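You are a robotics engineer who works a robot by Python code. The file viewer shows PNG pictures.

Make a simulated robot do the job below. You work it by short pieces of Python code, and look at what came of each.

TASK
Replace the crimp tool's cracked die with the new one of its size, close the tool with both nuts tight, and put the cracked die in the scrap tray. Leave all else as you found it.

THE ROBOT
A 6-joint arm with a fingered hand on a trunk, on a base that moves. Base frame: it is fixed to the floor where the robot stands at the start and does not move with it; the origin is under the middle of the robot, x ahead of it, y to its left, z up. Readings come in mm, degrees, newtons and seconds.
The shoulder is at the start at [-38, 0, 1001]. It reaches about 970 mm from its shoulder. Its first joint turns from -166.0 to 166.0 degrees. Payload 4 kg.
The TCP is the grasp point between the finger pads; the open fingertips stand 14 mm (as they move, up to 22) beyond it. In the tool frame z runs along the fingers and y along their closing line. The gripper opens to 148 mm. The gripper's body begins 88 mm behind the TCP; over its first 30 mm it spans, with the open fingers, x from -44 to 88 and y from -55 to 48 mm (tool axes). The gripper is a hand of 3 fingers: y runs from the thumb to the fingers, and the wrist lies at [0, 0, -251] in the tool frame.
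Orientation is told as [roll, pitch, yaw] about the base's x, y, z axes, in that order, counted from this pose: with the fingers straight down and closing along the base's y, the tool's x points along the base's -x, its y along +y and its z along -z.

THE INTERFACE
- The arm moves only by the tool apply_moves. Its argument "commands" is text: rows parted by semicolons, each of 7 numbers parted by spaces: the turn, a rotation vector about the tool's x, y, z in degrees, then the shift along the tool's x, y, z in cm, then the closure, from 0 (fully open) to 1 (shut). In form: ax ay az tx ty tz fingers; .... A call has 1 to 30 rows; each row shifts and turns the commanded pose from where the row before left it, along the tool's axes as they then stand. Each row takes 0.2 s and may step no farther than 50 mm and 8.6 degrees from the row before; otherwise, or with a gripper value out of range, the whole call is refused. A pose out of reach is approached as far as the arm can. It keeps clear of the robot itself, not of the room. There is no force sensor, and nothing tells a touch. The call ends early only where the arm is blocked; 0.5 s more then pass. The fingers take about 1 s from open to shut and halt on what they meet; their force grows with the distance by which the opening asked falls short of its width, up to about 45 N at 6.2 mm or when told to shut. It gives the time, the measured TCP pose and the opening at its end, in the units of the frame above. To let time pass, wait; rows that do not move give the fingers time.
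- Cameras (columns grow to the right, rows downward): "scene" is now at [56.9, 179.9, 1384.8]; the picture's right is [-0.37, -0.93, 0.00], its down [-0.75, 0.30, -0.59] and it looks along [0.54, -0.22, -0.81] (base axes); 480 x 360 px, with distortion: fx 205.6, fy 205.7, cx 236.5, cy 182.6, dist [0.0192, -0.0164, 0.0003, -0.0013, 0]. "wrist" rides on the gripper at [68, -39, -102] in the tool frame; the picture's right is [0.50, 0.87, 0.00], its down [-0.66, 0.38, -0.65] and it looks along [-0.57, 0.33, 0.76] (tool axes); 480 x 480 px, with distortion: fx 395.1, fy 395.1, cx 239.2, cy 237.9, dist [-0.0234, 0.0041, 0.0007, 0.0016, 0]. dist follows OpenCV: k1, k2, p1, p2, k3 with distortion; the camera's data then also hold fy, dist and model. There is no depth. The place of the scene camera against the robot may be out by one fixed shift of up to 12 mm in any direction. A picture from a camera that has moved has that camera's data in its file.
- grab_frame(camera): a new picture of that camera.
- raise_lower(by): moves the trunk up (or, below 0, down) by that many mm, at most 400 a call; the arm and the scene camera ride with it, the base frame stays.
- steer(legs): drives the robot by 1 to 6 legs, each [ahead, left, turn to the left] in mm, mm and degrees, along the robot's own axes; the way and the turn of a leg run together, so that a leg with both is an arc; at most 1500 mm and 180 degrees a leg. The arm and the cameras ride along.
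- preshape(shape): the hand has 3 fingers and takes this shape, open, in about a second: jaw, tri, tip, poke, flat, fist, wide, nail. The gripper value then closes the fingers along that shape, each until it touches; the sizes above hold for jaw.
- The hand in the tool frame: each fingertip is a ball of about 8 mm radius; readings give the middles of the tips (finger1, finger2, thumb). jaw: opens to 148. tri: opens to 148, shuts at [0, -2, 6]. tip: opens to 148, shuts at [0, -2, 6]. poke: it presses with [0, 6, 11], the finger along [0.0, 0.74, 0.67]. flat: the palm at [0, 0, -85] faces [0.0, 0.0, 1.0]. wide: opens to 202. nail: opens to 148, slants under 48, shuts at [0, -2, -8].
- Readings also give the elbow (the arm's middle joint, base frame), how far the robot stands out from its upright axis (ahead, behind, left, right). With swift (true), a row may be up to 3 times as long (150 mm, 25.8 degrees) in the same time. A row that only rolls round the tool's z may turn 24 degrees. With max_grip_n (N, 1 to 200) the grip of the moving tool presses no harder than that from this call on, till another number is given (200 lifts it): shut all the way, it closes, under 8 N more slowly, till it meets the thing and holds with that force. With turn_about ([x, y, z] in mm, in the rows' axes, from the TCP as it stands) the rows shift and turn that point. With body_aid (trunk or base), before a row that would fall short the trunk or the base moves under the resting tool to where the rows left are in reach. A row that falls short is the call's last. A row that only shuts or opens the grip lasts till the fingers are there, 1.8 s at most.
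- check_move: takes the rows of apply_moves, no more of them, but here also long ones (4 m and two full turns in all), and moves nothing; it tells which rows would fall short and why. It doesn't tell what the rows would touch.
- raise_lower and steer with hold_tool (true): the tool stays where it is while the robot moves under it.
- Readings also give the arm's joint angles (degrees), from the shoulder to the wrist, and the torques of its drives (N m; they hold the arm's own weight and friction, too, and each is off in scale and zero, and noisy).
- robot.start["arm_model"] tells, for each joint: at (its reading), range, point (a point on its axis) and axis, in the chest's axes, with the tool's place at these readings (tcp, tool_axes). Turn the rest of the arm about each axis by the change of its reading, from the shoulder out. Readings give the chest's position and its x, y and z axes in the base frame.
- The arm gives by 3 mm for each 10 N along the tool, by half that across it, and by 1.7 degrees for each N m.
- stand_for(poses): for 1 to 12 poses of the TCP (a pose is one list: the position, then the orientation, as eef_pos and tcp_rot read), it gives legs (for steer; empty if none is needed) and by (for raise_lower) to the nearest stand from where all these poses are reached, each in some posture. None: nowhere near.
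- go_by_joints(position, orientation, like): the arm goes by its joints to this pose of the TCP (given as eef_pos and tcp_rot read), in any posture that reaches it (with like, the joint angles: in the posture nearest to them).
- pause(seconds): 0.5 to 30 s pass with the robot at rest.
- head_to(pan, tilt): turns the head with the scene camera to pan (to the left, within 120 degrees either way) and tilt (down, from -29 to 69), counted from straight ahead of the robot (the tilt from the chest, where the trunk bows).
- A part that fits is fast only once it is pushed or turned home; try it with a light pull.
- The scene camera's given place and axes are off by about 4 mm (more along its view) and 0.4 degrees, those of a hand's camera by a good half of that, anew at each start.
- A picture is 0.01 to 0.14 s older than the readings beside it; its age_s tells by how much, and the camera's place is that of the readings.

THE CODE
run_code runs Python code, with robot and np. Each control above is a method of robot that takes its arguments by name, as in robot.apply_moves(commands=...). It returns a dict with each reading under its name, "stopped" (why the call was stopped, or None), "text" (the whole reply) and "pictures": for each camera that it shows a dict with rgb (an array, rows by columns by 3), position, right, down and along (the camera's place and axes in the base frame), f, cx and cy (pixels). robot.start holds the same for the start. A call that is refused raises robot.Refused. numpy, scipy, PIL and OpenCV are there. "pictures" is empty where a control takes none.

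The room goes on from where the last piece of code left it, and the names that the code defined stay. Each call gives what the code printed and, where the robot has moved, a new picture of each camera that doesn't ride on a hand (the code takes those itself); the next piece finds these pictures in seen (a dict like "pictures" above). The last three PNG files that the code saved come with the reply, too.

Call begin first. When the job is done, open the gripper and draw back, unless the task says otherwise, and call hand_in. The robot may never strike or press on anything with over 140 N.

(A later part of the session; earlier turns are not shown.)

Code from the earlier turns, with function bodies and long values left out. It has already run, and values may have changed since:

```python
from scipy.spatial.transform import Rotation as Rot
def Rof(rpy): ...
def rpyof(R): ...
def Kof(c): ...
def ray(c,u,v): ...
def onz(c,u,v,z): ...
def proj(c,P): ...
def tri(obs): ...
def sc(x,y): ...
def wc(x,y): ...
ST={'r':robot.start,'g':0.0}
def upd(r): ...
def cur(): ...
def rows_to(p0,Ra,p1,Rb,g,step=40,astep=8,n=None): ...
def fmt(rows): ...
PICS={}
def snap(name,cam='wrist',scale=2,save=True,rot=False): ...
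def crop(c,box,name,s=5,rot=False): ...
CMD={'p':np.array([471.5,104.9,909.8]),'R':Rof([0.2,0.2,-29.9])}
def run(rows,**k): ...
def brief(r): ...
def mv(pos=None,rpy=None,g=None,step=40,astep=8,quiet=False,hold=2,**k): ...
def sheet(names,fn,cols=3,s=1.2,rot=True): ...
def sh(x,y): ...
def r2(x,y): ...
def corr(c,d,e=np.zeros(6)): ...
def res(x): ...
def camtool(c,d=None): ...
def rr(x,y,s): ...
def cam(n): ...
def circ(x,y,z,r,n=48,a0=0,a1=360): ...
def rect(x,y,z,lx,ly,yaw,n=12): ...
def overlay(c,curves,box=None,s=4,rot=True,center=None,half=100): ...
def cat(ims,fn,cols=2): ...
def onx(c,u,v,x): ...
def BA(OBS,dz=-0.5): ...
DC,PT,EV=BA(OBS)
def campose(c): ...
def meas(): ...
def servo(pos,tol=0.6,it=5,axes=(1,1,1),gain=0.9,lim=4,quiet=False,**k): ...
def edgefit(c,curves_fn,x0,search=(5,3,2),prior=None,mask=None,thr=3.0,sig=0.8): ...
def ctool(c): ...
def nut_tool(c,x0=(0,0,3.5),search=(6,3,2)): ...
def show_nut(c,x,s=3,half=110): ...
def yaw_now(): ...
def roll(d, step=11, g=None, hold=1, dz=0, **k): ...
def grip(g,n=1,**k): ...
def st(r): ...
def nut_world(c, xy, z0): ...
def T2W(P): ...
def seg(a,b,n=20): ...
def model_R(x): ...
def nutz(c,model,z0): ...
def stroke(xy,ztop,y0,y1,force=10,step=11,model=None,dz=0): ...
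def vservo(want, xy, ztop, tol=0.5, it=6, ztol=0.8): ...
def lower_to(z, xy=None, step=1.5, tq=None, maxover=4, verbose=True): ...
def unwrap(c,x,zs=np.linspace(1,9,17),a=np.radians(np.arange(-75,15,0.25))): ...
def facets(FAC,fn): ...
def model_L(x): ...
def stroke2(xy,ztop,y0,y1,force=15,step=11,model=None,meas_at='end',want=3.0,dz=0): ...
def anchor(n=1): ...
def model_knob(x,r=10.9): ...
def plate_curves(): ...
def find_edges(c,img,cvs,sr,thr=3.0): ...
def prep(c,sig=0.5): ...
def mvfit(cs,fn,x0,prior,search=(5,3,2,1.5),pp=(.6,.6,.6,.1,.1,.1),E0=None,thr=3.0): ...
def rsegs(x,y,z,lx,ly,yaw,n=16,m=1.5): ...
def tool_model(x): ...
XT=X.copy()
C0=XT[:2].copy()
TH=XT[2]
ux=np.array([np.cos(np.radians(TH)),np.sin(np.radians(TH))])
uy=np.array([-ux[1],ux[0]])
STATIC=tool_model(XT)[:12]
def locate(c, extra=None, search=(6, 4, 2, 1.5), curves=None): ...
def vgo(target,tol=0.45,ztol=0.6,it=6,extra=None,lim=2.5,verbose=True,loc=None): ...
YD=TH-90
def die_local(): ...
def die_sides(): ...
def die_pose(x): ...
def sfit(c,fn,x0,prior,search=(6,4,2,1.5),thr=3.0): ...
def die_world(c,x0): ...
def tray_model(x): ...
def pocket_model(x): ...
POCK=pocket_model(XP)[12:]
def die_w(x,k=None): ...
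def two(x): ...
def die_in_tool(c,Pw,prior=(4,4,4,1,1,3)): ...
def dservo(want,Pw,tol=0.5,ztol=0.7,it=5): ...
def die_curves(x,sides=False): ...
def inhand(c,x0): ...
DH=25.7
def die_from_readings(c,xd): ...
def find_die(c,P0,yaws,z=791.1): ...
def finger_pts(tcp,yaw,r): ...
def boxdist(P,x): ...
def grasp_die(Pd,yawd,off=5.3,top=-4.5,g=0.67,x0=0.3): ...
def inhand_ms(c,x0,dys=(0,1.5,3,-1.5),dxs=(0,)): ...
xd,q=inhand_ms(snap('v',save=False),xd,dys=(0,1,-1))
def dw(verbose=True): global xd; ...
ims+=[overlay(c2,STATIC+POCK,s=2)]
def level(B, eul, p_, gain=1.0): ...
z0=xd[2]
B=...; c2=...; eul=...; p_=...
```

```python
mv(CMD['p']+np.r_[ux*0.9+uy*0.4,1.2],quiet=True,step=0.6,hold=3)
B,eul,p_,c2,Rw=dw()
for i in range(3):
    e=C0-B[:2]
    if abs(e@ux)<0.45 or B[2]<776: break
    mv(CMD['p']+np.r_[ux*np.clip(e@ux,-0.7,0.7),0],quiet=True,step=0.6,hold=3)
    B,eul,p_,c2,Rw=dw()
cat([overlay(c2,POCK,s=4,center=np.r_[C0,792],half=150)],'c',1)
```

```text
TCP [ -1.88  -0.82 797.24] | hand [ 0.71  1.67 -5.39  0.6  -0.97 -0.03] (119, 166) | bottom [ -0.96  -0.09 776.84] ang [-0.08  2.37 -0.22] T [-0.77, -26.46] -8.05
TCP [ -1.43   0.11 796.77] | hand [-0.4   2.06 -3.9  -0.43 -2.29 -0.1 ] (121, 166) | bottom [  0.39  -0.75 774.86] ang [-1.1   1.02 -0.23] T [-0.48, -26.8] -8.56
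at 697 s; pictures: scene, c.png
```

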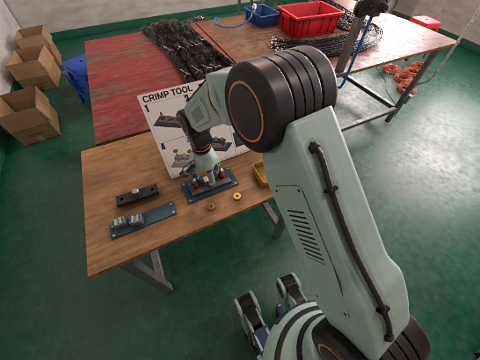

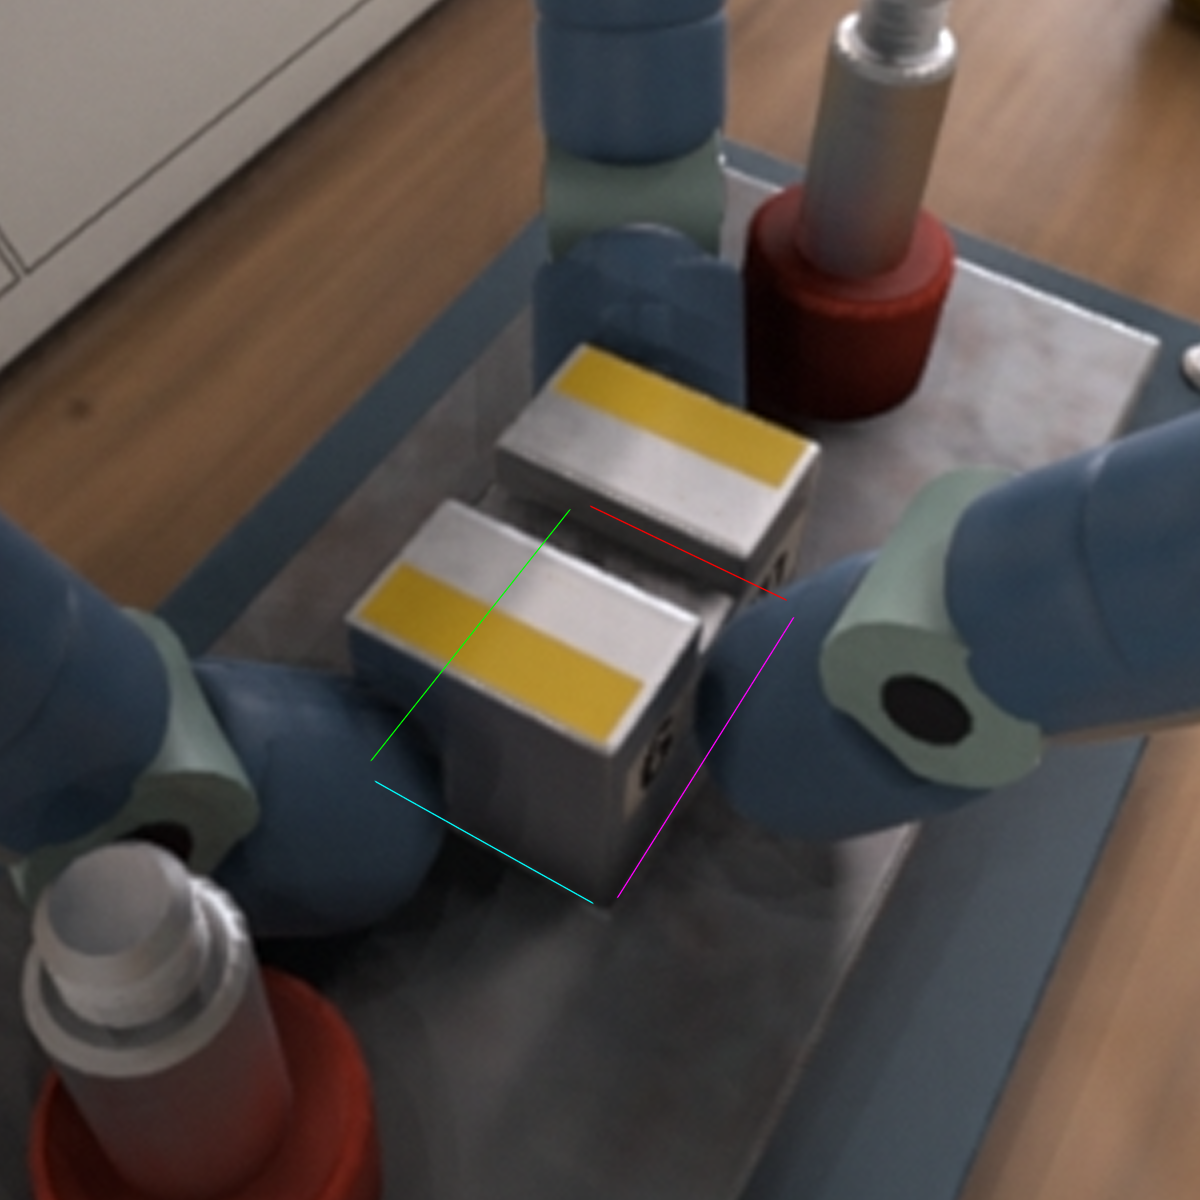

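```python
mv(CMD['p']+[0,0,-1.3],quiet=True,step=0.6,hold=3)
B,eul,p_,c2,Rw=dw()
r=grip(0.935,4,max_grip_n=1);st(r)
ims=[overlay(locate(snap('v',save=False))[2],POCK,s=3,center=np.r_[C0,792],half=130)]
r=grip(0.64,2);st(r)
r=mv(CMD['p']+[0,0,20],step=4,hold=3,quiet=True)
r=mv([C0[0],C0[1],846],[0,0,YD],step=6,hold=4)
c=snap('v',save=False);p_,R_,c2=locate(c)
x,q=sfit(c2,die_w,[C0[0],C0[1],792.5,TH],[3,3,8,4],search=(8,5,2,1.5));print(x-[*C0,0,TH],q)
ims.append(overlay(c2,POCK+die_w(x),s=3,center=np.r_[C0,792],half=130));cat(ims,'c')
```

```text
TCP [ -1.33   0.22 796.38] | hand [ 0.08  1.37 -4.69  0.79 -3.35  0.27] (121, 166) | bottom [  0.36   0.43 775.28] ang [ 0.19 -0.14  0.12] T [-0.87, -24.45] -7.26
yaw -86.5 cmd -86.5 [502.7, 102.8, 795.8] w 34.1 T [-0.56, -24.69, 0.61, -7.46, 0.35, -0.1, -0.08] tips [ 24.5  10.9   5.7 -24.4  11.1   5.6   0.2 -21.8   5.6]
yaw -86.5 cmd -86.5 [502.5, 102.4, 796.8] w 54.8 T [-1.11, -23.36, 0.41, -6.68, 0.46, -0.05, -0.1] tips [ 29.9  17.9   6.3 -31.9  18.8   5.9   0.4 -36.    5.1]
t 706.0 pos [506.6, 105.3, 846.4] rot [-0.1, -0.1, -86.6] w 55.2 err [2.43 1.41 0.4 ] [-0.11  0.09 -0.16] J [-11.6, 26.0, 0.0, 90.1, -2.9, 53.0, 9.8] 
[  0.     0.02 792.65   0.06] (113, 128)
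at 706 s; pictures: scene, c.png
```

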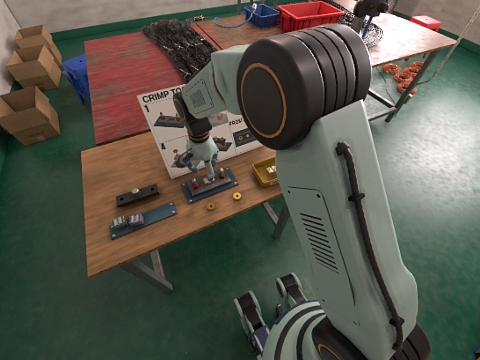

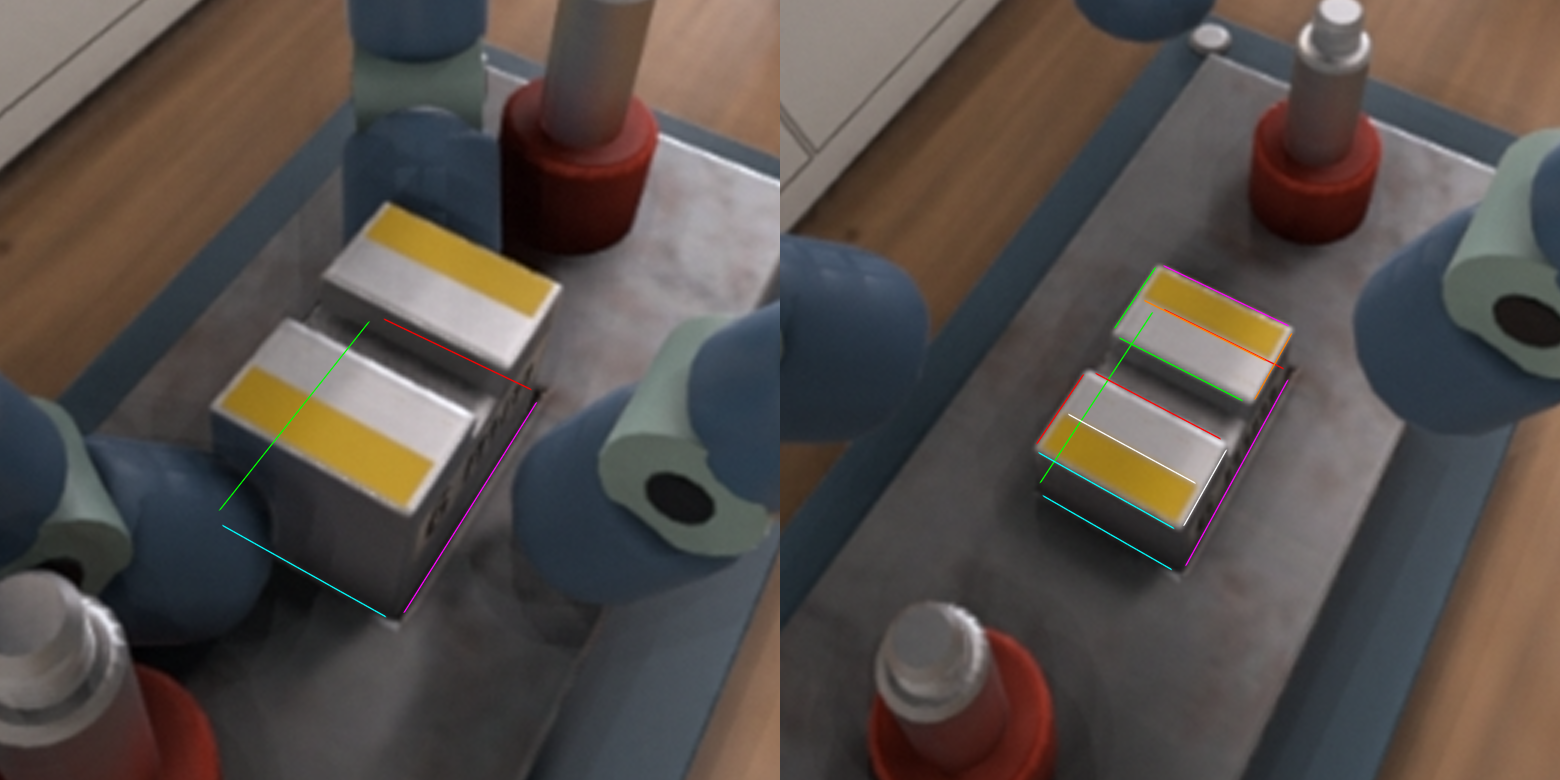

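```python
r=grip(0.95,2,max_grip_n=18)
r=mv([C0[0]-1.5,C0[1]-0.5,815],step=6,hold=3);st(r)
t0=r['joint torques'][1]
for i in range(10):
    r=mv(CMD['p']-[0,0,1.2],quiet=True);print(round(CMD['p'][2],1),meas(),r['joint torques'][1],r['joint torques'][3])
    if r['joint torques'][1]>t0+4: break
r=mv([C0[0],C0[1],846],step=8,quiet=True)
r=grip(0.3,2)
roll(60,step=20,hold=4)
c=snap('v',save=False);p_,R_,c2=locate(c)
x,q=sfit(c2,die_w,[C0[0],C0[1],792.5,TH],[3,3,8,4],search=(8,5,2,1.5));print(x-[*C0,0,TH],q)
ims=[overlay(c2,[],s=2)]
r=mv([C0[0],C0[1],880],step=15,quiet=True)
r=mv([535,355,870],[0,0,-28.5],step=30,quiet=True)
r=mv([545,355,840],step=10,hold=4)
c=snap('pl1',save=False)
def plate_local(hx=19.6,hy=69.3):
    # origin: middle of the plate's top face
    return [seg([-hx,-hy+1.5,0],[-hx,hy-1.5,0],60),seg([hx,-hy+1.5,0],[hx,hy-1.5,0],60),seg([-hx,-hy+1.5,-13.9],[-hx,hy-1.5,-13.9],60),seg([-hx+1,-hy,0],[hx-1,-hy,0]),seg([-hx+1,hy,0],[hx-1,hy,0]),circ(0,51.7,0,6.6,24),circ(0,-51.7,0,6.6,24)]
def plate_w(x):
    Rm=Rot.from_euler('z',x[3],degrees=True).as_matrix();return [k@Rm.T+x[:3] for k in plate_local()]
x,q=sfit(corr(c,DC),plate_w,[545,355,783,1.5],[4,4,2,3],search=(9,6,3,2,1.5),thr=1.5);print(x,q);XPL=x
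ims.append(overlay(corr(c,DC),plate_w(x),s=2));cat(ims,'c')
```

```text
t 709.8 pos [503.1, 105.0, 816.0] rot [-0.1, -0.1, -86.6] w 8.1 err [0.44 1.61 1.  ] [-0.11  0.09 -0.16] J [-11.5, 28.1, 0.0, 92.1, -3.1, 48.8, 10.0] 
yaw -86.6 cmd -86.4 [503.1, 105.0, 816.0] w 8.1 T [-0.44, -24.81, 0.42, -8.25, 0.33, 0.11, -0.1] tips [  9.9   6.4   6.  -10.    5.9   6.   -0.1 -11.6   5.6]
813.8 [503.05 105.66 815.81] -25.64 -8.12
812.6 [503.15 105.41 813.81] -25.86 -7.98
811.4 [503.98 105.24 813.72] -25.51 -8.02
810.2 [504.47 104.45 811.8 ] -25.31 -7.75
809.0 [504.06 104.34 811.39] -25.4 -7.84
807.8 [503.33 105.3  809.49] -24.57 -7.33
806.6 [503.29 105.09 809.01] -21.75 -6.7
805.4 [503.27 105.21 809.06] -21.11 -5.68
804.2 [503.71 105.16 808.95] -17.68 -3.29
[ -0.06  -0.03 792.68  -0.14] (103, 128)
t 726.6 pos [545.6, 356.5, 842.4] rot [0.2, 0.1, -28.6] w 100.2 err [0.6 1.5 2.4] [ 0.22 -0.01 -0.1 ] J [-32.7, 49.9, 0.0, 47.6, -6.2, 73.0, -27.4] 
[543.95 353.62 783.84   1.41] (201, 268)
at 727 s; pictures: scene, c.png
```

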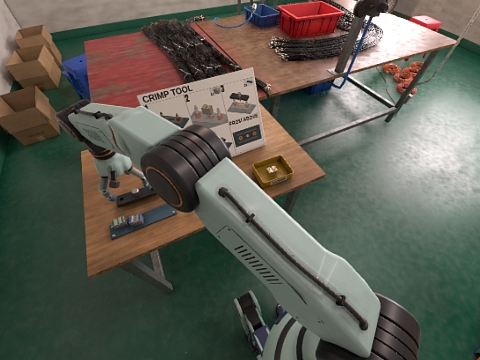

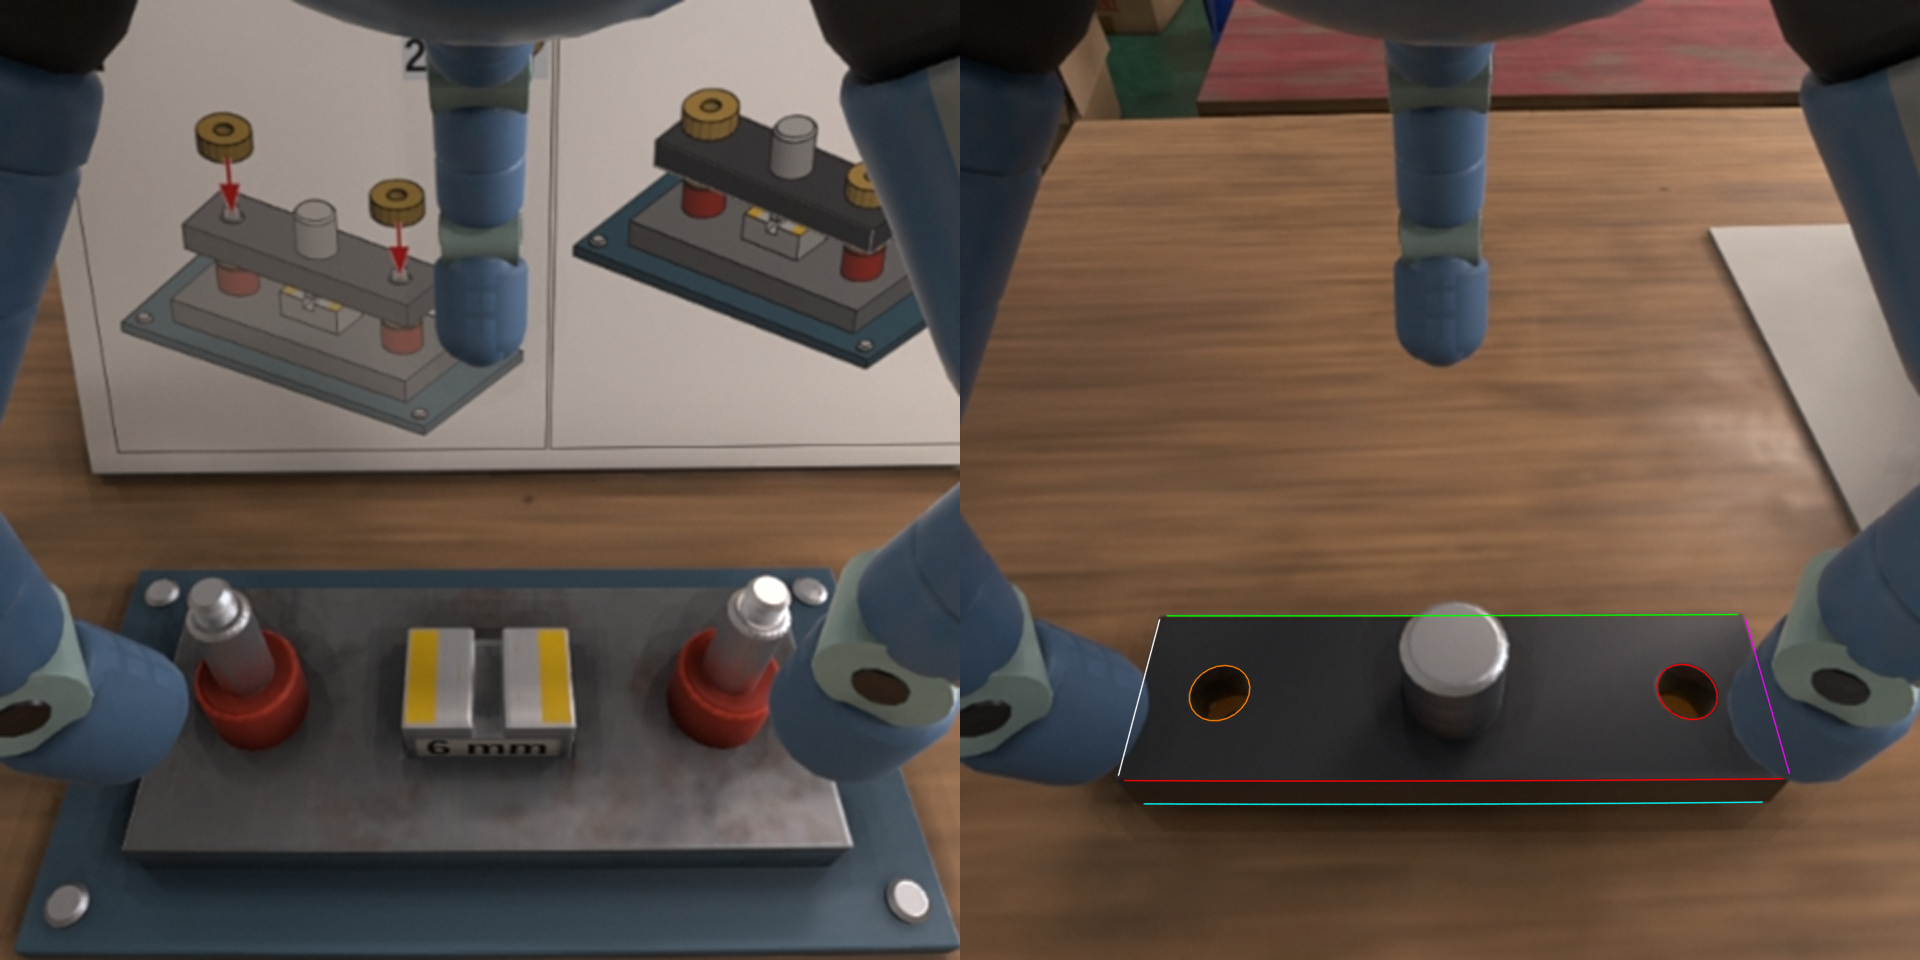

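```python
RP0=np.array([[-.8660,.5,0],[.5,.8660,0],[0,0,-1.]])
def plate_vis(hx=19.6,hy=69.3):
    return [seg([-hx,-hy+1.5,0],[-hx,hy-1.5,0],60),seg([-hx,-hy+1.5,-13.9],[-hx,hy-1.5,-13.9],60),seg([hx,-22,0],[hx,-14,0],8),seg([hx,14,0],[hx,25,0],10),
            seg([-hx+1,-hy,0],[-3,-hy,0],16),seg([-hx+1,hy,0],[-3,hy,0],16),seg([-hx,-hy,-1.5],[-hx,-hy,-12.5],8),seg([-hx,hy,-1.5],[-hx,hy,-12.5],8),circ(0,-51.7,0,6.7,12,130,230),circ(0,0,19.9,10.85,30,-100,100)]
def plate_pose(x): return x[:3],RP0@Rot.from_rotvec(x[3:6],degrees=True).as_matrix()
def plate_t(x):
    t,Rm=plate_pose(x);return [k@Rm.T+t for k in plate_vis()]
def plate_inhand(c,x0,yaws=(0,)):
    best=None
    for yw in yaws:
        x,q=sfit(ctool(c),plate_t,np.array(x0,float)+[0,0,0,0,0,yw],[4,4,4,5,5,8],search=(7,4,2,1.5),thr=1.5)
        if best is None or q[0]>best[1][0]: best=(x,q)
    return best
def rel(P): return np.array([(P[:2]-C0)@ux,(P[:2]-C0)@uy,P[2]])
def base_front():
    # parts of the fixed tool that stay in sight under the held plate
    lx,ly,zb,zbl,blx,bly=XT[4]/2,XT[5]/2,XT[3],XT[6],XT[7]/2,XT[8]/2
    cv=[seg([-lx,-ly+1.5,zb],[-lx,ly-1.5,zb],50),seg([-lx+1,ly,zb],[-10,ly,zb],20),seg([-lx+1,-ly,zb],[-10,-ly,zb],20),seg([-blx,-bly+8,zbl],[-blx,bly-8,zbl],50),seg([-blx+1,bly,zbl],[-5,bly,zbl],20),seg([-blx+1,-bly,zbl],[-5,-bly,zbl],20),circ(0,XT[9],zb,10.9,16,130,230),circ(0,-XT[9],zb,10.9,16,130,230)]
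    return [T2W(k) for k in cv]
def pw(c=None,x0=None,yaws=(0,),curves=None):
    global xp
    c=snap('v',save=False) if c is None else c
    p_,R_,c2=locate(c,curves=base_front() if curves is None else curves)
    xp,q=plate_inhand(c,xp if x0 is None else x0,yaws)
    t,Rm=plate_pose(xp);Pw=p_+R_@t;Rw=R_@Rm;B=Pw-Rw[:,2]*24.4
    eul=Rot.from_matrix(Rw).as_euler('xyz',degrees=True)-[0,0,TH]
    print('TCP',rel(p_),'| hand',xp,q,'| bush',rel(B),'ang',eul,'T',ST['r']['joint torques'][:2],ST['r']['joint torques'][3])
    return B,eul,p_,c2,Pw,Rw
ims=[]
for n,y in (('k0',0),('k1',0),('k2',-3),('k3',-3)):
    B,eul,p_,c2,Pw,Rw=pw(PICS[n],[0,0,18,0,0,y])
    if n in('k1','k3'): ims.append(overlay(c2,base_front()+[k@Rw.T+Pw for k in plate_vis()],s=3,box=(0,0,480,300)))
cat(ims,'d',1)
```

```text
TCP [  0.36   0.11 836.59] | hand [-0.09 -0.15 18.08 -0.41  0.19 -0.15] (150, 228) | bush [  0.32  -0.12 794.1 ] ang [-0.26  0.13 -0.19] T [-2.45, -31.1] -9.47
TCP [  0.43   0.17 836.08] | hand [-0.07 -0.18 17.55 -0.41  0.06 -0.13] (176, 228) | bush [  0.37  -0.11 794.13] ang [-0.28  0.06 -0.14] T [-2.45, -31.1] -9.47
TCP [  0.26   0.24 869.61] | hand [-0.11 -0.39 18.23  0.76  1.12 -2.64] (199, 228) | bush [ -0.36   0.35 826.98] ang [ 0.95  1.21 -2.57] T [-2.45, -31.1] -9.47
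TCP [  0.09   1.02 893.16] | hand [-0.06 -0.29 18.35  0.24  0.98 -2.27] (201, 228) | bush [ -0.33   1.01 850.41] ang [ 0.44  0.88 -2.21] T [-2.45, -31.1] -9.47
at 727 s; pictures: d.png
```

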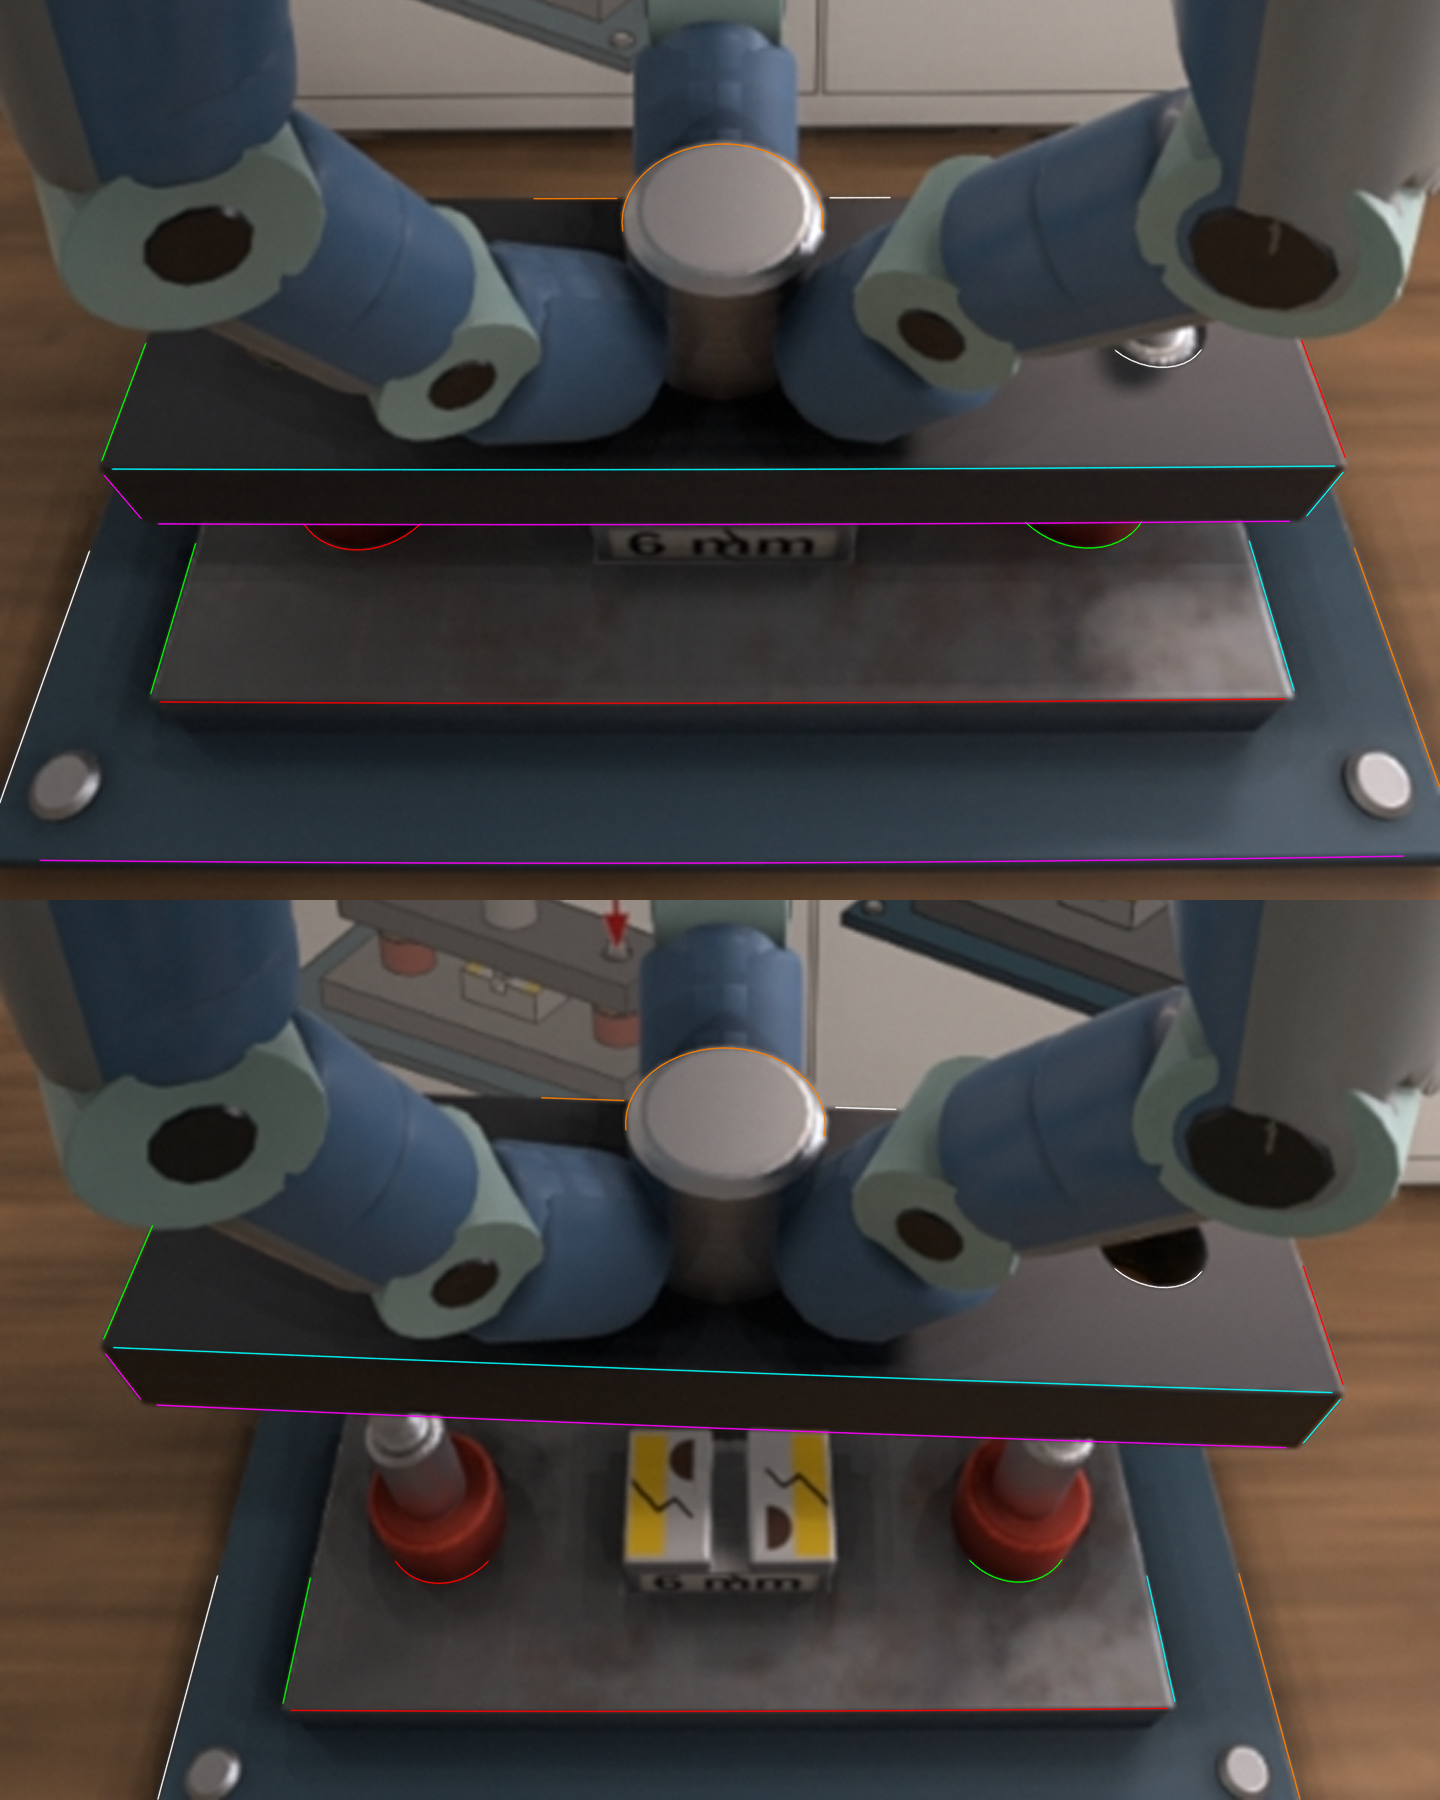

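```python
r=grip(0.77,2)
r=mv([XPL[0],XPL[1],826],[0,0,XPL[3]-30],step=6,hold=3)
def pservo(want,tol=0.6,ztol=0.7,it=5):
    for i in range(it+1):
        c=snap('v',save=False);pc,Rc=campose(c);pm=(pc+c['tcp'][0])/2
        x,q=sfit(ctool(c),plate_t,np.r_[Rc.T@(XPL[:3]-pm),0,0,0],[4,4,4,1,1,3],search=(8,5,2,1.5),thr=1.5)
        e=Rc@(x[:3]-np.array(want));print('  ',x,q)
        if (np.abs(e[:2]).max()<tol and abs(e[2])<ztol) or i==it: break
        mv(CMD['p']+0.75*np.clip(e,-2.5,2.5),quiet=True,hold=3)
    return x,c
x,c=pservo([0,0,42],tol=0.9,ztol=2.5)
r=mv(CMD['p']-[0,0,x[2]-18.8],step=4,hold=3)
x,c=pservo([0,0,17.9])
r=grip(1.0,2,max_grip_n=17);st(r)
xp,q=plate_inhand(snap('v',save=False),x);print(xp,q)
for i in range(3):
    r=mv(CMD['p']+[0,0,3.5],quiet=True,step=1.5,hold=3);st(r)
    xp,q=plate_inhand(snap('v',save=False),xp,(0,-2,2));print(xp,q)
cat([overlay(ctool(PICS['v']),plate_t(xp),s=3,box=(0,0,480,300))],'c',1)
```

```text
t 729.8 pos [541.4, 355.2, 828.4] rot [0.2, 0.1, -28.6] w 32.8 err [-2.55  1.58  2.4 ] [ 0.22 -0.01 -0.01] J [-32.6, 49.9, 0.0, 50.2, -6.3, 70.4, -27.2] 
   [-1.37 -0.67 44.94 -0.3   0.12 -0.02] (197, 228)
   [ 0.28 -0.25 43.25 -0.29  0.19 -0.04] (194, 228)
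t 732.8 pos [544.7, 354.7, 800.6] rot [0.2, 0.1, -28.6] w 32.8 err [0.09 2.01 0.93] [ 0.22 -0.01 -0.01] J [-32.2, 52.1, 0.0, 50.2, -6.3, 68.2, -27.4] 
   [ 1.49 -1.81 18.49 -0.36  0.03 -0.07] (193, 228)
   [ 0.09 -0.03 18.42 -0.31  0.11 -0.04] (162, 228)
yaw -28.6 cmd -28.6 [543.2, 353.7, 798.3] w 16.7 T [-2.29, -32.35, 0.92, -10.46, 0.2, -0.07, -0.06] tips [ 13.    7.7   4.6 -14.3   8.6   5.3   0.4 -15.5   6.1]
[-0.11  0.06 17.68 -0.34  0.07 -0.08] (180, 228)
yaw -28.6 cmd -28.6 [544.9, 353.4, 801.8] w 16.7 T [-3.22, -37.06, 0.41, -12.27, 0.25, 0.07, -0.03] tips [ 13.    7.7   4.6 -14.3   8.6   5.3   0.4 -15.5   6.1]
[-0.18  0.12 17.99 -0.11 -0.15 -0.48] (191, 228)
yaw -28.6 cmd -28.6 [545.6, 352.7, 804.5] w 16.7 T [-3.1, -36.62, 0.39, -12.35, 0.3, 0.1, -0.08] tips [ 13.    7.7   4.6 -15.    7.5   4.9   0.4 -15.5   6.1]
[-0.28  0.03 18.01 -0.01 -0.07 -1.17] (187, 228)
yaw -28.6 cmd -28.6 [543.8, 352.9, 810.1] w 16.7 T [-3.01, -36.7, 0.7, -11.98, 0.25, 0.11, -0.01] tips [ 13.    7.7   4.6 -15.    7.5   4.9   0.4 -15.5   6.1]
[-0.33  0.03 18.    0.08 -0.13 -1.37] (177, 228)
at 739 s; pictures: scene, c.png
```

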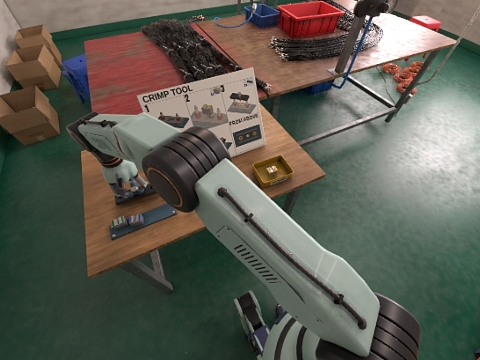

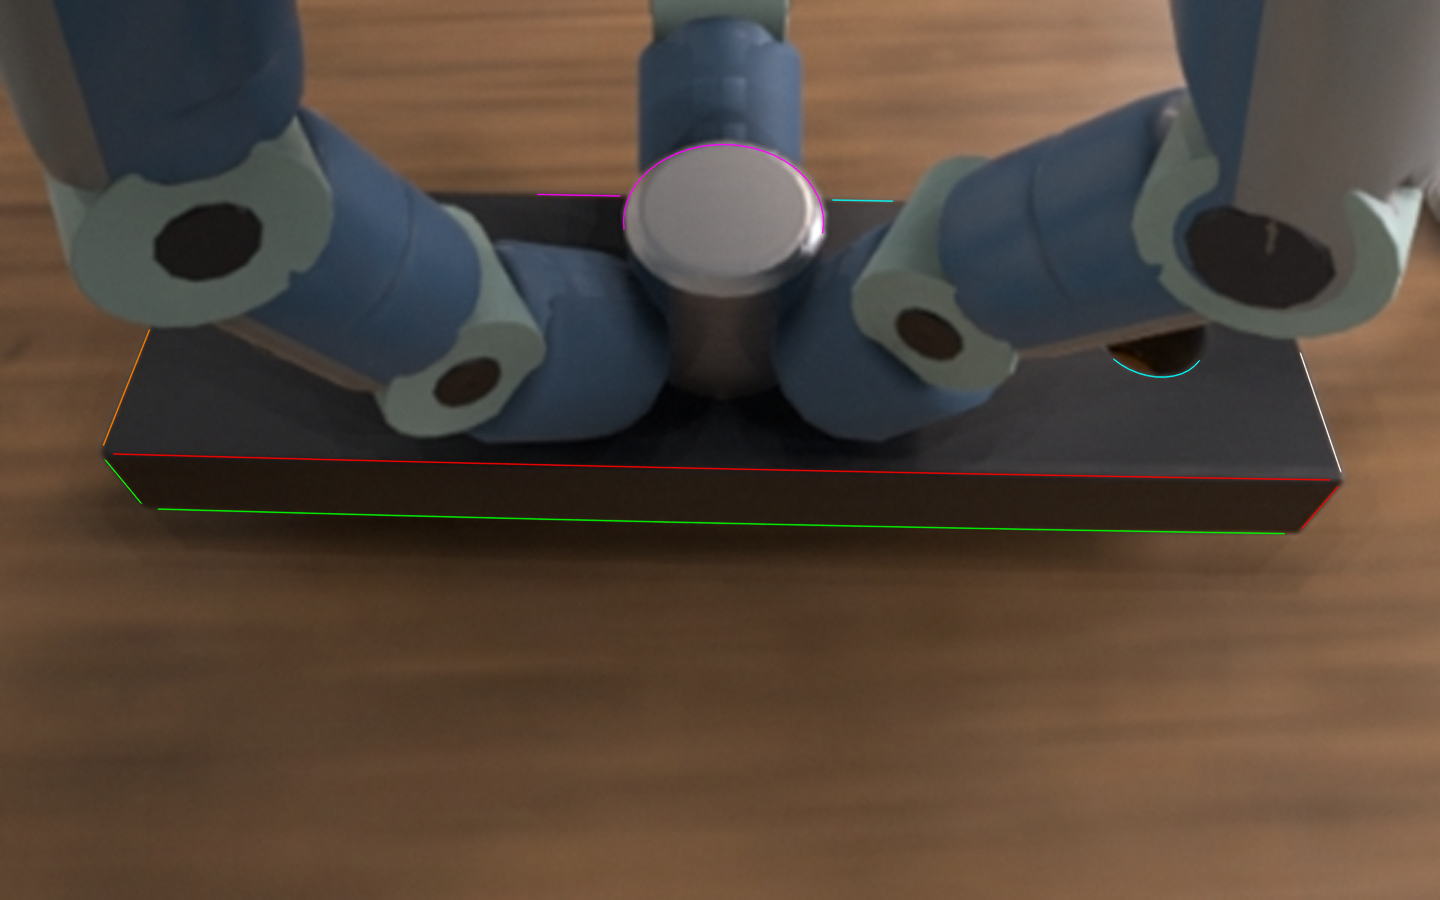

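```python
r=mv(CMD['p']+[-10,0,40],step=6,quiet=True)
r=mv([520,345,892],step=8);anchor()
r=mv([C0[0],C0[1],892],[0,0,TH-30+1.4],step=12,hold=4)
B,eul,p_,c2,Pw,Rw=pw(yaws=(0,-2,2))
REF=np.r_[C0+0.3*ux-0.1*uy]
if np.abs(eul).max()>0.5: level(B,eul+[0.2,0,0.1],p_)
r=mv(CMD['p']+np.r_[REF-B[:2],831-B[2]],step=3,hold=4,quiet=True)
for i in range(6):
    B,eul,p_,c2,Pw,Rw=pw()
    e=np.r_[REF,828.5]-B
    if np.abs(eul).max()>0.6: level(B,eul+[0.2,0,0.1],p_,0.9);continue
    if np.abs(e[:2]).max()<0.6 and abs(e[2])<1.2: break
    mv(CMD['p']+np.clip(e,-3,3)*[.65,.65,.8],quiet=True,step=1,hold=3)
cat([overlay(c2,base_front()+[k@Rw.T+Pw for k in plate_vis()],s=3,box=(0,0,480,300))],'c',1)
```

```text
t 742.7 pos [520.3, 348.1, 892.4] rot [0.2, 0.1, -28.6] w 16.7 err [0.3 3.1 0.4] [ 0.22 -0.01 -0.01] J [-33.7, 41.4, 0.0, 55.9, -6.3, 73.3, -26.4] 
t 747.8 pos [503.2, 103.7, 889.7] rot [0.0, -0.1, -25.1] w 16.6 err [-0.97 -0.19 -2.31] [-0.04 -0.09 -0.06] J [-11.6, 22.4, 0.0, 88.7, -2.7, 57.7, -52.2] 
TCP [  1.48  -0.68 889.25] | hand [-0.39 -0.19 17.95 -0.01 -0.07 -1.55] (190, 228) | bush [  1.91  -0.94 846.9 ] ang [ 0.13 -0.27 -0.19] T [-0.96, -28.24] -11.47
TCP [  0.59   0.33 874.35] | hand [-0.41 -0.19 17.98 -0.02 -0.02 -1.62] (203, 228) | bush [  0.93   0.06 831.97] ang [ 0.13 -0.11 -0.26] T [-0.9, -29.07] -11.43
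TCP [ -1.28  -0.24 872.38] | hand [-0.41 -0.19 17.99 -0.03 -0.03 -1.64] (197, 228) | bush [ -0.85  -0.56 829.99] ang [ 0.04 -0.22 -0.33] T [-0.53, -28.39] -11.27
TCP [  0.35  -0.61 871.67] | hand [-0.4  -0.19 17.98 -0.05 -0.06 -1.63] (200, 228) | bush [  0.76  -0.92 829.29] ang [ 0.05 -0.23 -0.27] T [-0.67, -28.51] -11.34
TCP [ -0.44   0.11 871.1 ] | hand [-0.38 -0.15 17.93 -0.38  0.1  -1.35] (200, 228) | bush [ -0.13  -0.3  828.76] ang [-0.31 -0.03 -0.02] T [-0.78, -28.68] -11.61
at 753 s; pictures: scene, c.png
```

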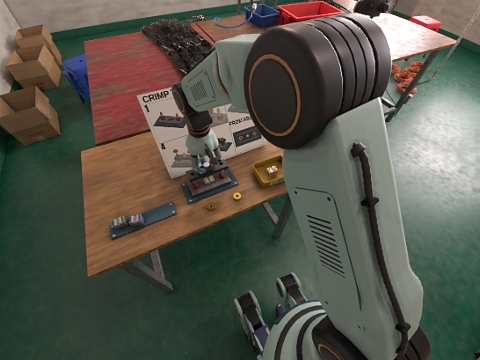

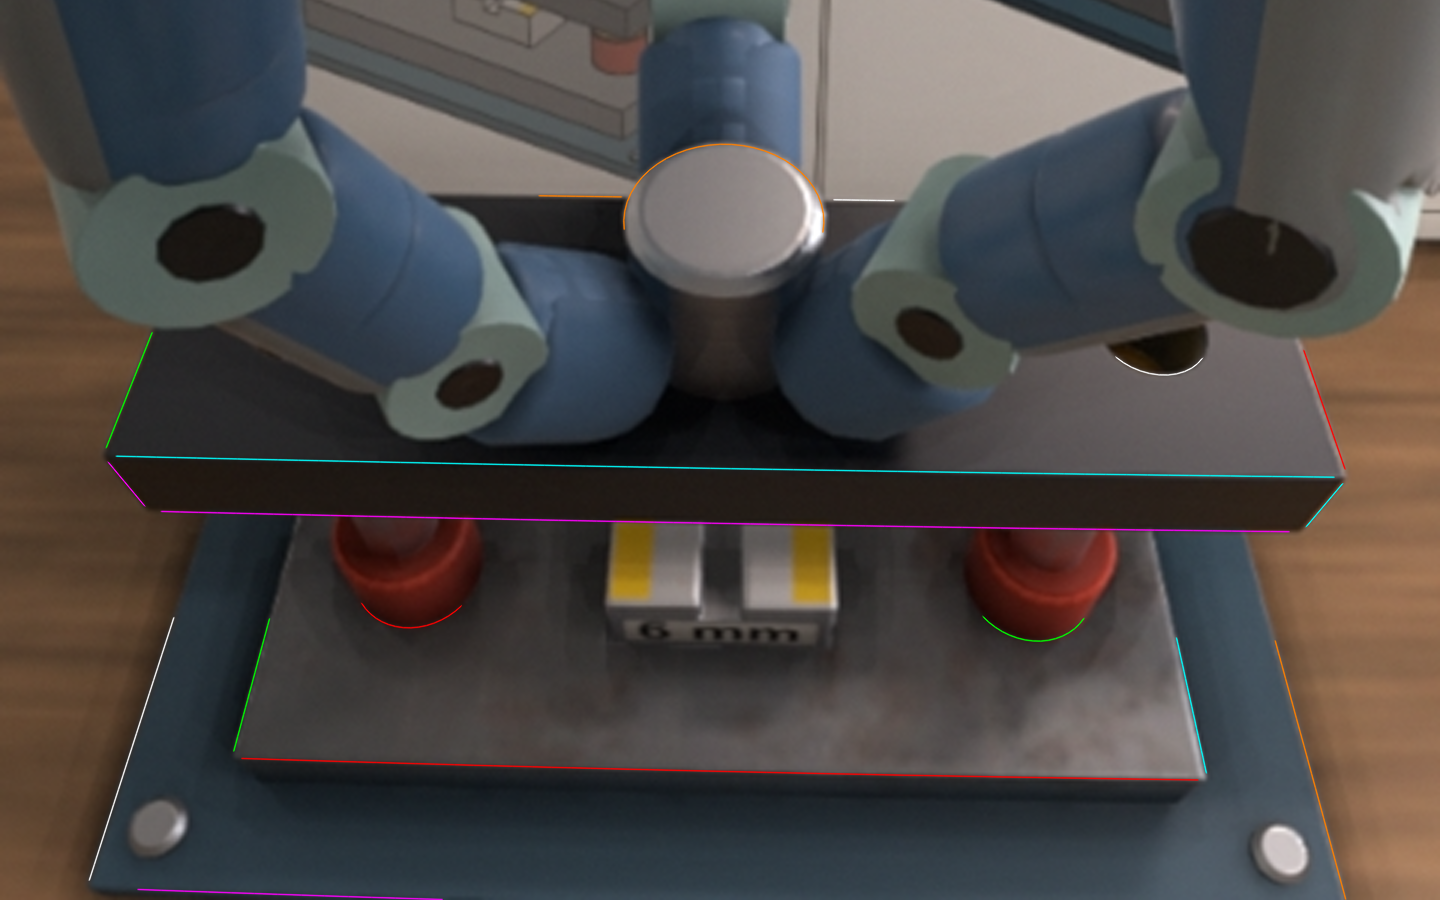

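```python
for i in range(24):
    e=REF-B[:2];e=np.where(np.abs(e)>0.35,e*0.5,0)
    dz=2.0 if B[2]>822 else (1.2 if B[2]>815 else (3 if B[2]>799 else 1.3))
    mv(CMD['p']+np.r_[np.clip(e,-.6,.6),-dz],quiet=True,step=1,hold=2)
    B,eul,p_,c2,Pw,Rw=pw()
    if ST['r']['joint torques'][1]>-25.5 or xp[2]<17.3 or np.abs(eul).max()>2 or B[2]<794.3: break
cat([overlay(c2,[],s=3,box=(0,0,480,300))],'c',1)
```

```text
TCP [  0.28   0.29 867.96] | hand [-0.35 -0.17 17.83 -0.42 -0.22 -1.35] (198, 228) | bush [  0.66  -0.14 825.73] ang [-0.34 -0.31 -0.03] T [-0.76, -29.08] -11.17
TCP [ -0.25   0.47 866.07] | hand [-0.39 -0.14 17.97 -0.34  0.18 -1.34] (195, 228) | bush [  0.08   0.04 823.69] ang [-0.29  0.   -0.02] T [-1.15, -28.23] -11.46
TCP [ -0.52   0.95 864.1 ] | hand [-0.37 -0.16 17.95 -0.4  -0.03 -1.35] (190, 228) | bush [ -0.07   0.54 821.75] ang [-0.3  -0.28 -0.04] T [-1.14, -28.93] -11.42
TCP [ -0.07   0.92 862.72] | hand [-0.36 -0.07 17.91 -0.52  0.1  -1.49] (191, 228) | bush [  0.28   0.58 820.41] ang [-0.36 -0.05 -0.17] T [-1.08, -28.97] -10.98
TCP [  1.19  -0.22 862.14] | hand [-0.37 -0.06 17.91 -0.55  0.16 -1.5 ] (193, 228) | bush [  1.45  -0.6  819.83] ang [-0.44  0.1  -0.15] T [-0.74, -28.29] -11.44
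TCP [  0.48   0.29 860.84] | hand [-0.37 -0.07 17.92 -0.53  0.12 -1.48] (190, 228) | bush [  0.81  -0.11 818.52] ang [-0.44 -0.01 -0.19] T [-0.63, -28.9] -11.63
TCP [ -0.49  -0.42 859.92] | hand [-0.38 -0.04 18.01 -0.52 -0.12 -1.6 ] (189, 228) | bush [  0.03  -0.8  817.52] ang [-0.44 -0.34 -0.28] T [-0.86, -28.83] -11.3
TCP [ -0.15  -0.14 857.65] | hand [-0.33 -0.1  17.82 -0.51 -0.72 -1.55] (178, 228) | bush [  0.52  -0.52 815.43] ang [-0.4  -0.88 -0.24] T [-0.8, -29.19] -11.19
TCP [ -0.26  -0.71 856.2 ] | hand [-0.24  0.04 17.87  0.06 -0.26 -1.47] (174, 228) | bush [  0.13  -0.67 813.93] ang [ 0.18 -0.34 -0.16] T [-0.4, -29.4] -11.64
TCP [ -0.46  -0.02 853.13] | hand [-0.26 -0.16 18.02 -0.4  -0.46 -1.08] (188, 228) | bush [  0.05  -0.43 810.71] ang [-0.37 -0.68  0.2 ] T [-0.7, -29.37] -11.26
TCP [ -1.02   0.64 850.7 ] | hand [-0.47 -0.01 18.27 -0.76 -0.45 -1.43] (176, 228) | bush [ -0.26   0.12 808.04] ang [-0.7  -0.67 -0.13] T [-0.77, -29.11] -11.01
TCP [ -0.7    0.04 848.03] | hand [-0.36 -0.03 18.19 -0.78 -0.08 -1.36] (182, 228) | bush [ -0.19  -0.49 805.44] ang [-0.77 -0.31 -0.07] T [-0.64, -28.91] -11.15
TCP [ -0.15   0.9  844.92] | hand [-0.4  -0.06 18.3  -0.95 -0.15 -1.42] (178, 228) | bush [  0.37   0.25 802.22] ang [-0.94 -0.33 -0.15] T [-0.92, -29.32] -10.87
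TCP [ -0.02   0.95 841.19] | hand [-0.35 -0.28 18.06 -1.26 -0.04 -1.44] (194, 228) | bush [  0.33   0.03 798.73] ang [-1.22 -0.27 -0.17] T [-1.09, -29.37] -11.2
TCP [  0.18   0.9  839.82] | hand [-0.31 -0.46 18.13 -1.22  0.01 -1.47] (191, 228) | bush [  0.39  -0.12 797.29] ang [-1.14 -0.22 -0.18] T [-0.77, -29.22] -11.61
TCP [  0.54   0.72 838.29] | hand [-0.09 -0.45 18.13 -0.93  0.49 -1.46] (189, 228) | bush [  0.26  -0.1  795.77] ang [-0.91  0.39 -0.19] T [-0.46, -29.77] -12.13
TCP [  0.53   0.81 837.11] | hand [-0.13 -0.45 18.19 -0.73  0.56 -1.46] (178, 228) | bush [  0.29   0.05 794.52] ang [-0.72  0.43 -0.21] T [-1.38, -29.26] -11.45
TCP [  0.41   0.64 836.65] | hand [-0.08 -0.4  18.09 -0.39  0.39 -1.48] (171, 228) | bush [  0.24   0.14 794.16] ang [-0.32  0.23 -0.21] T [-1.34, -28.19] -10.93
at 776 s; pictures: scene, c.png
```

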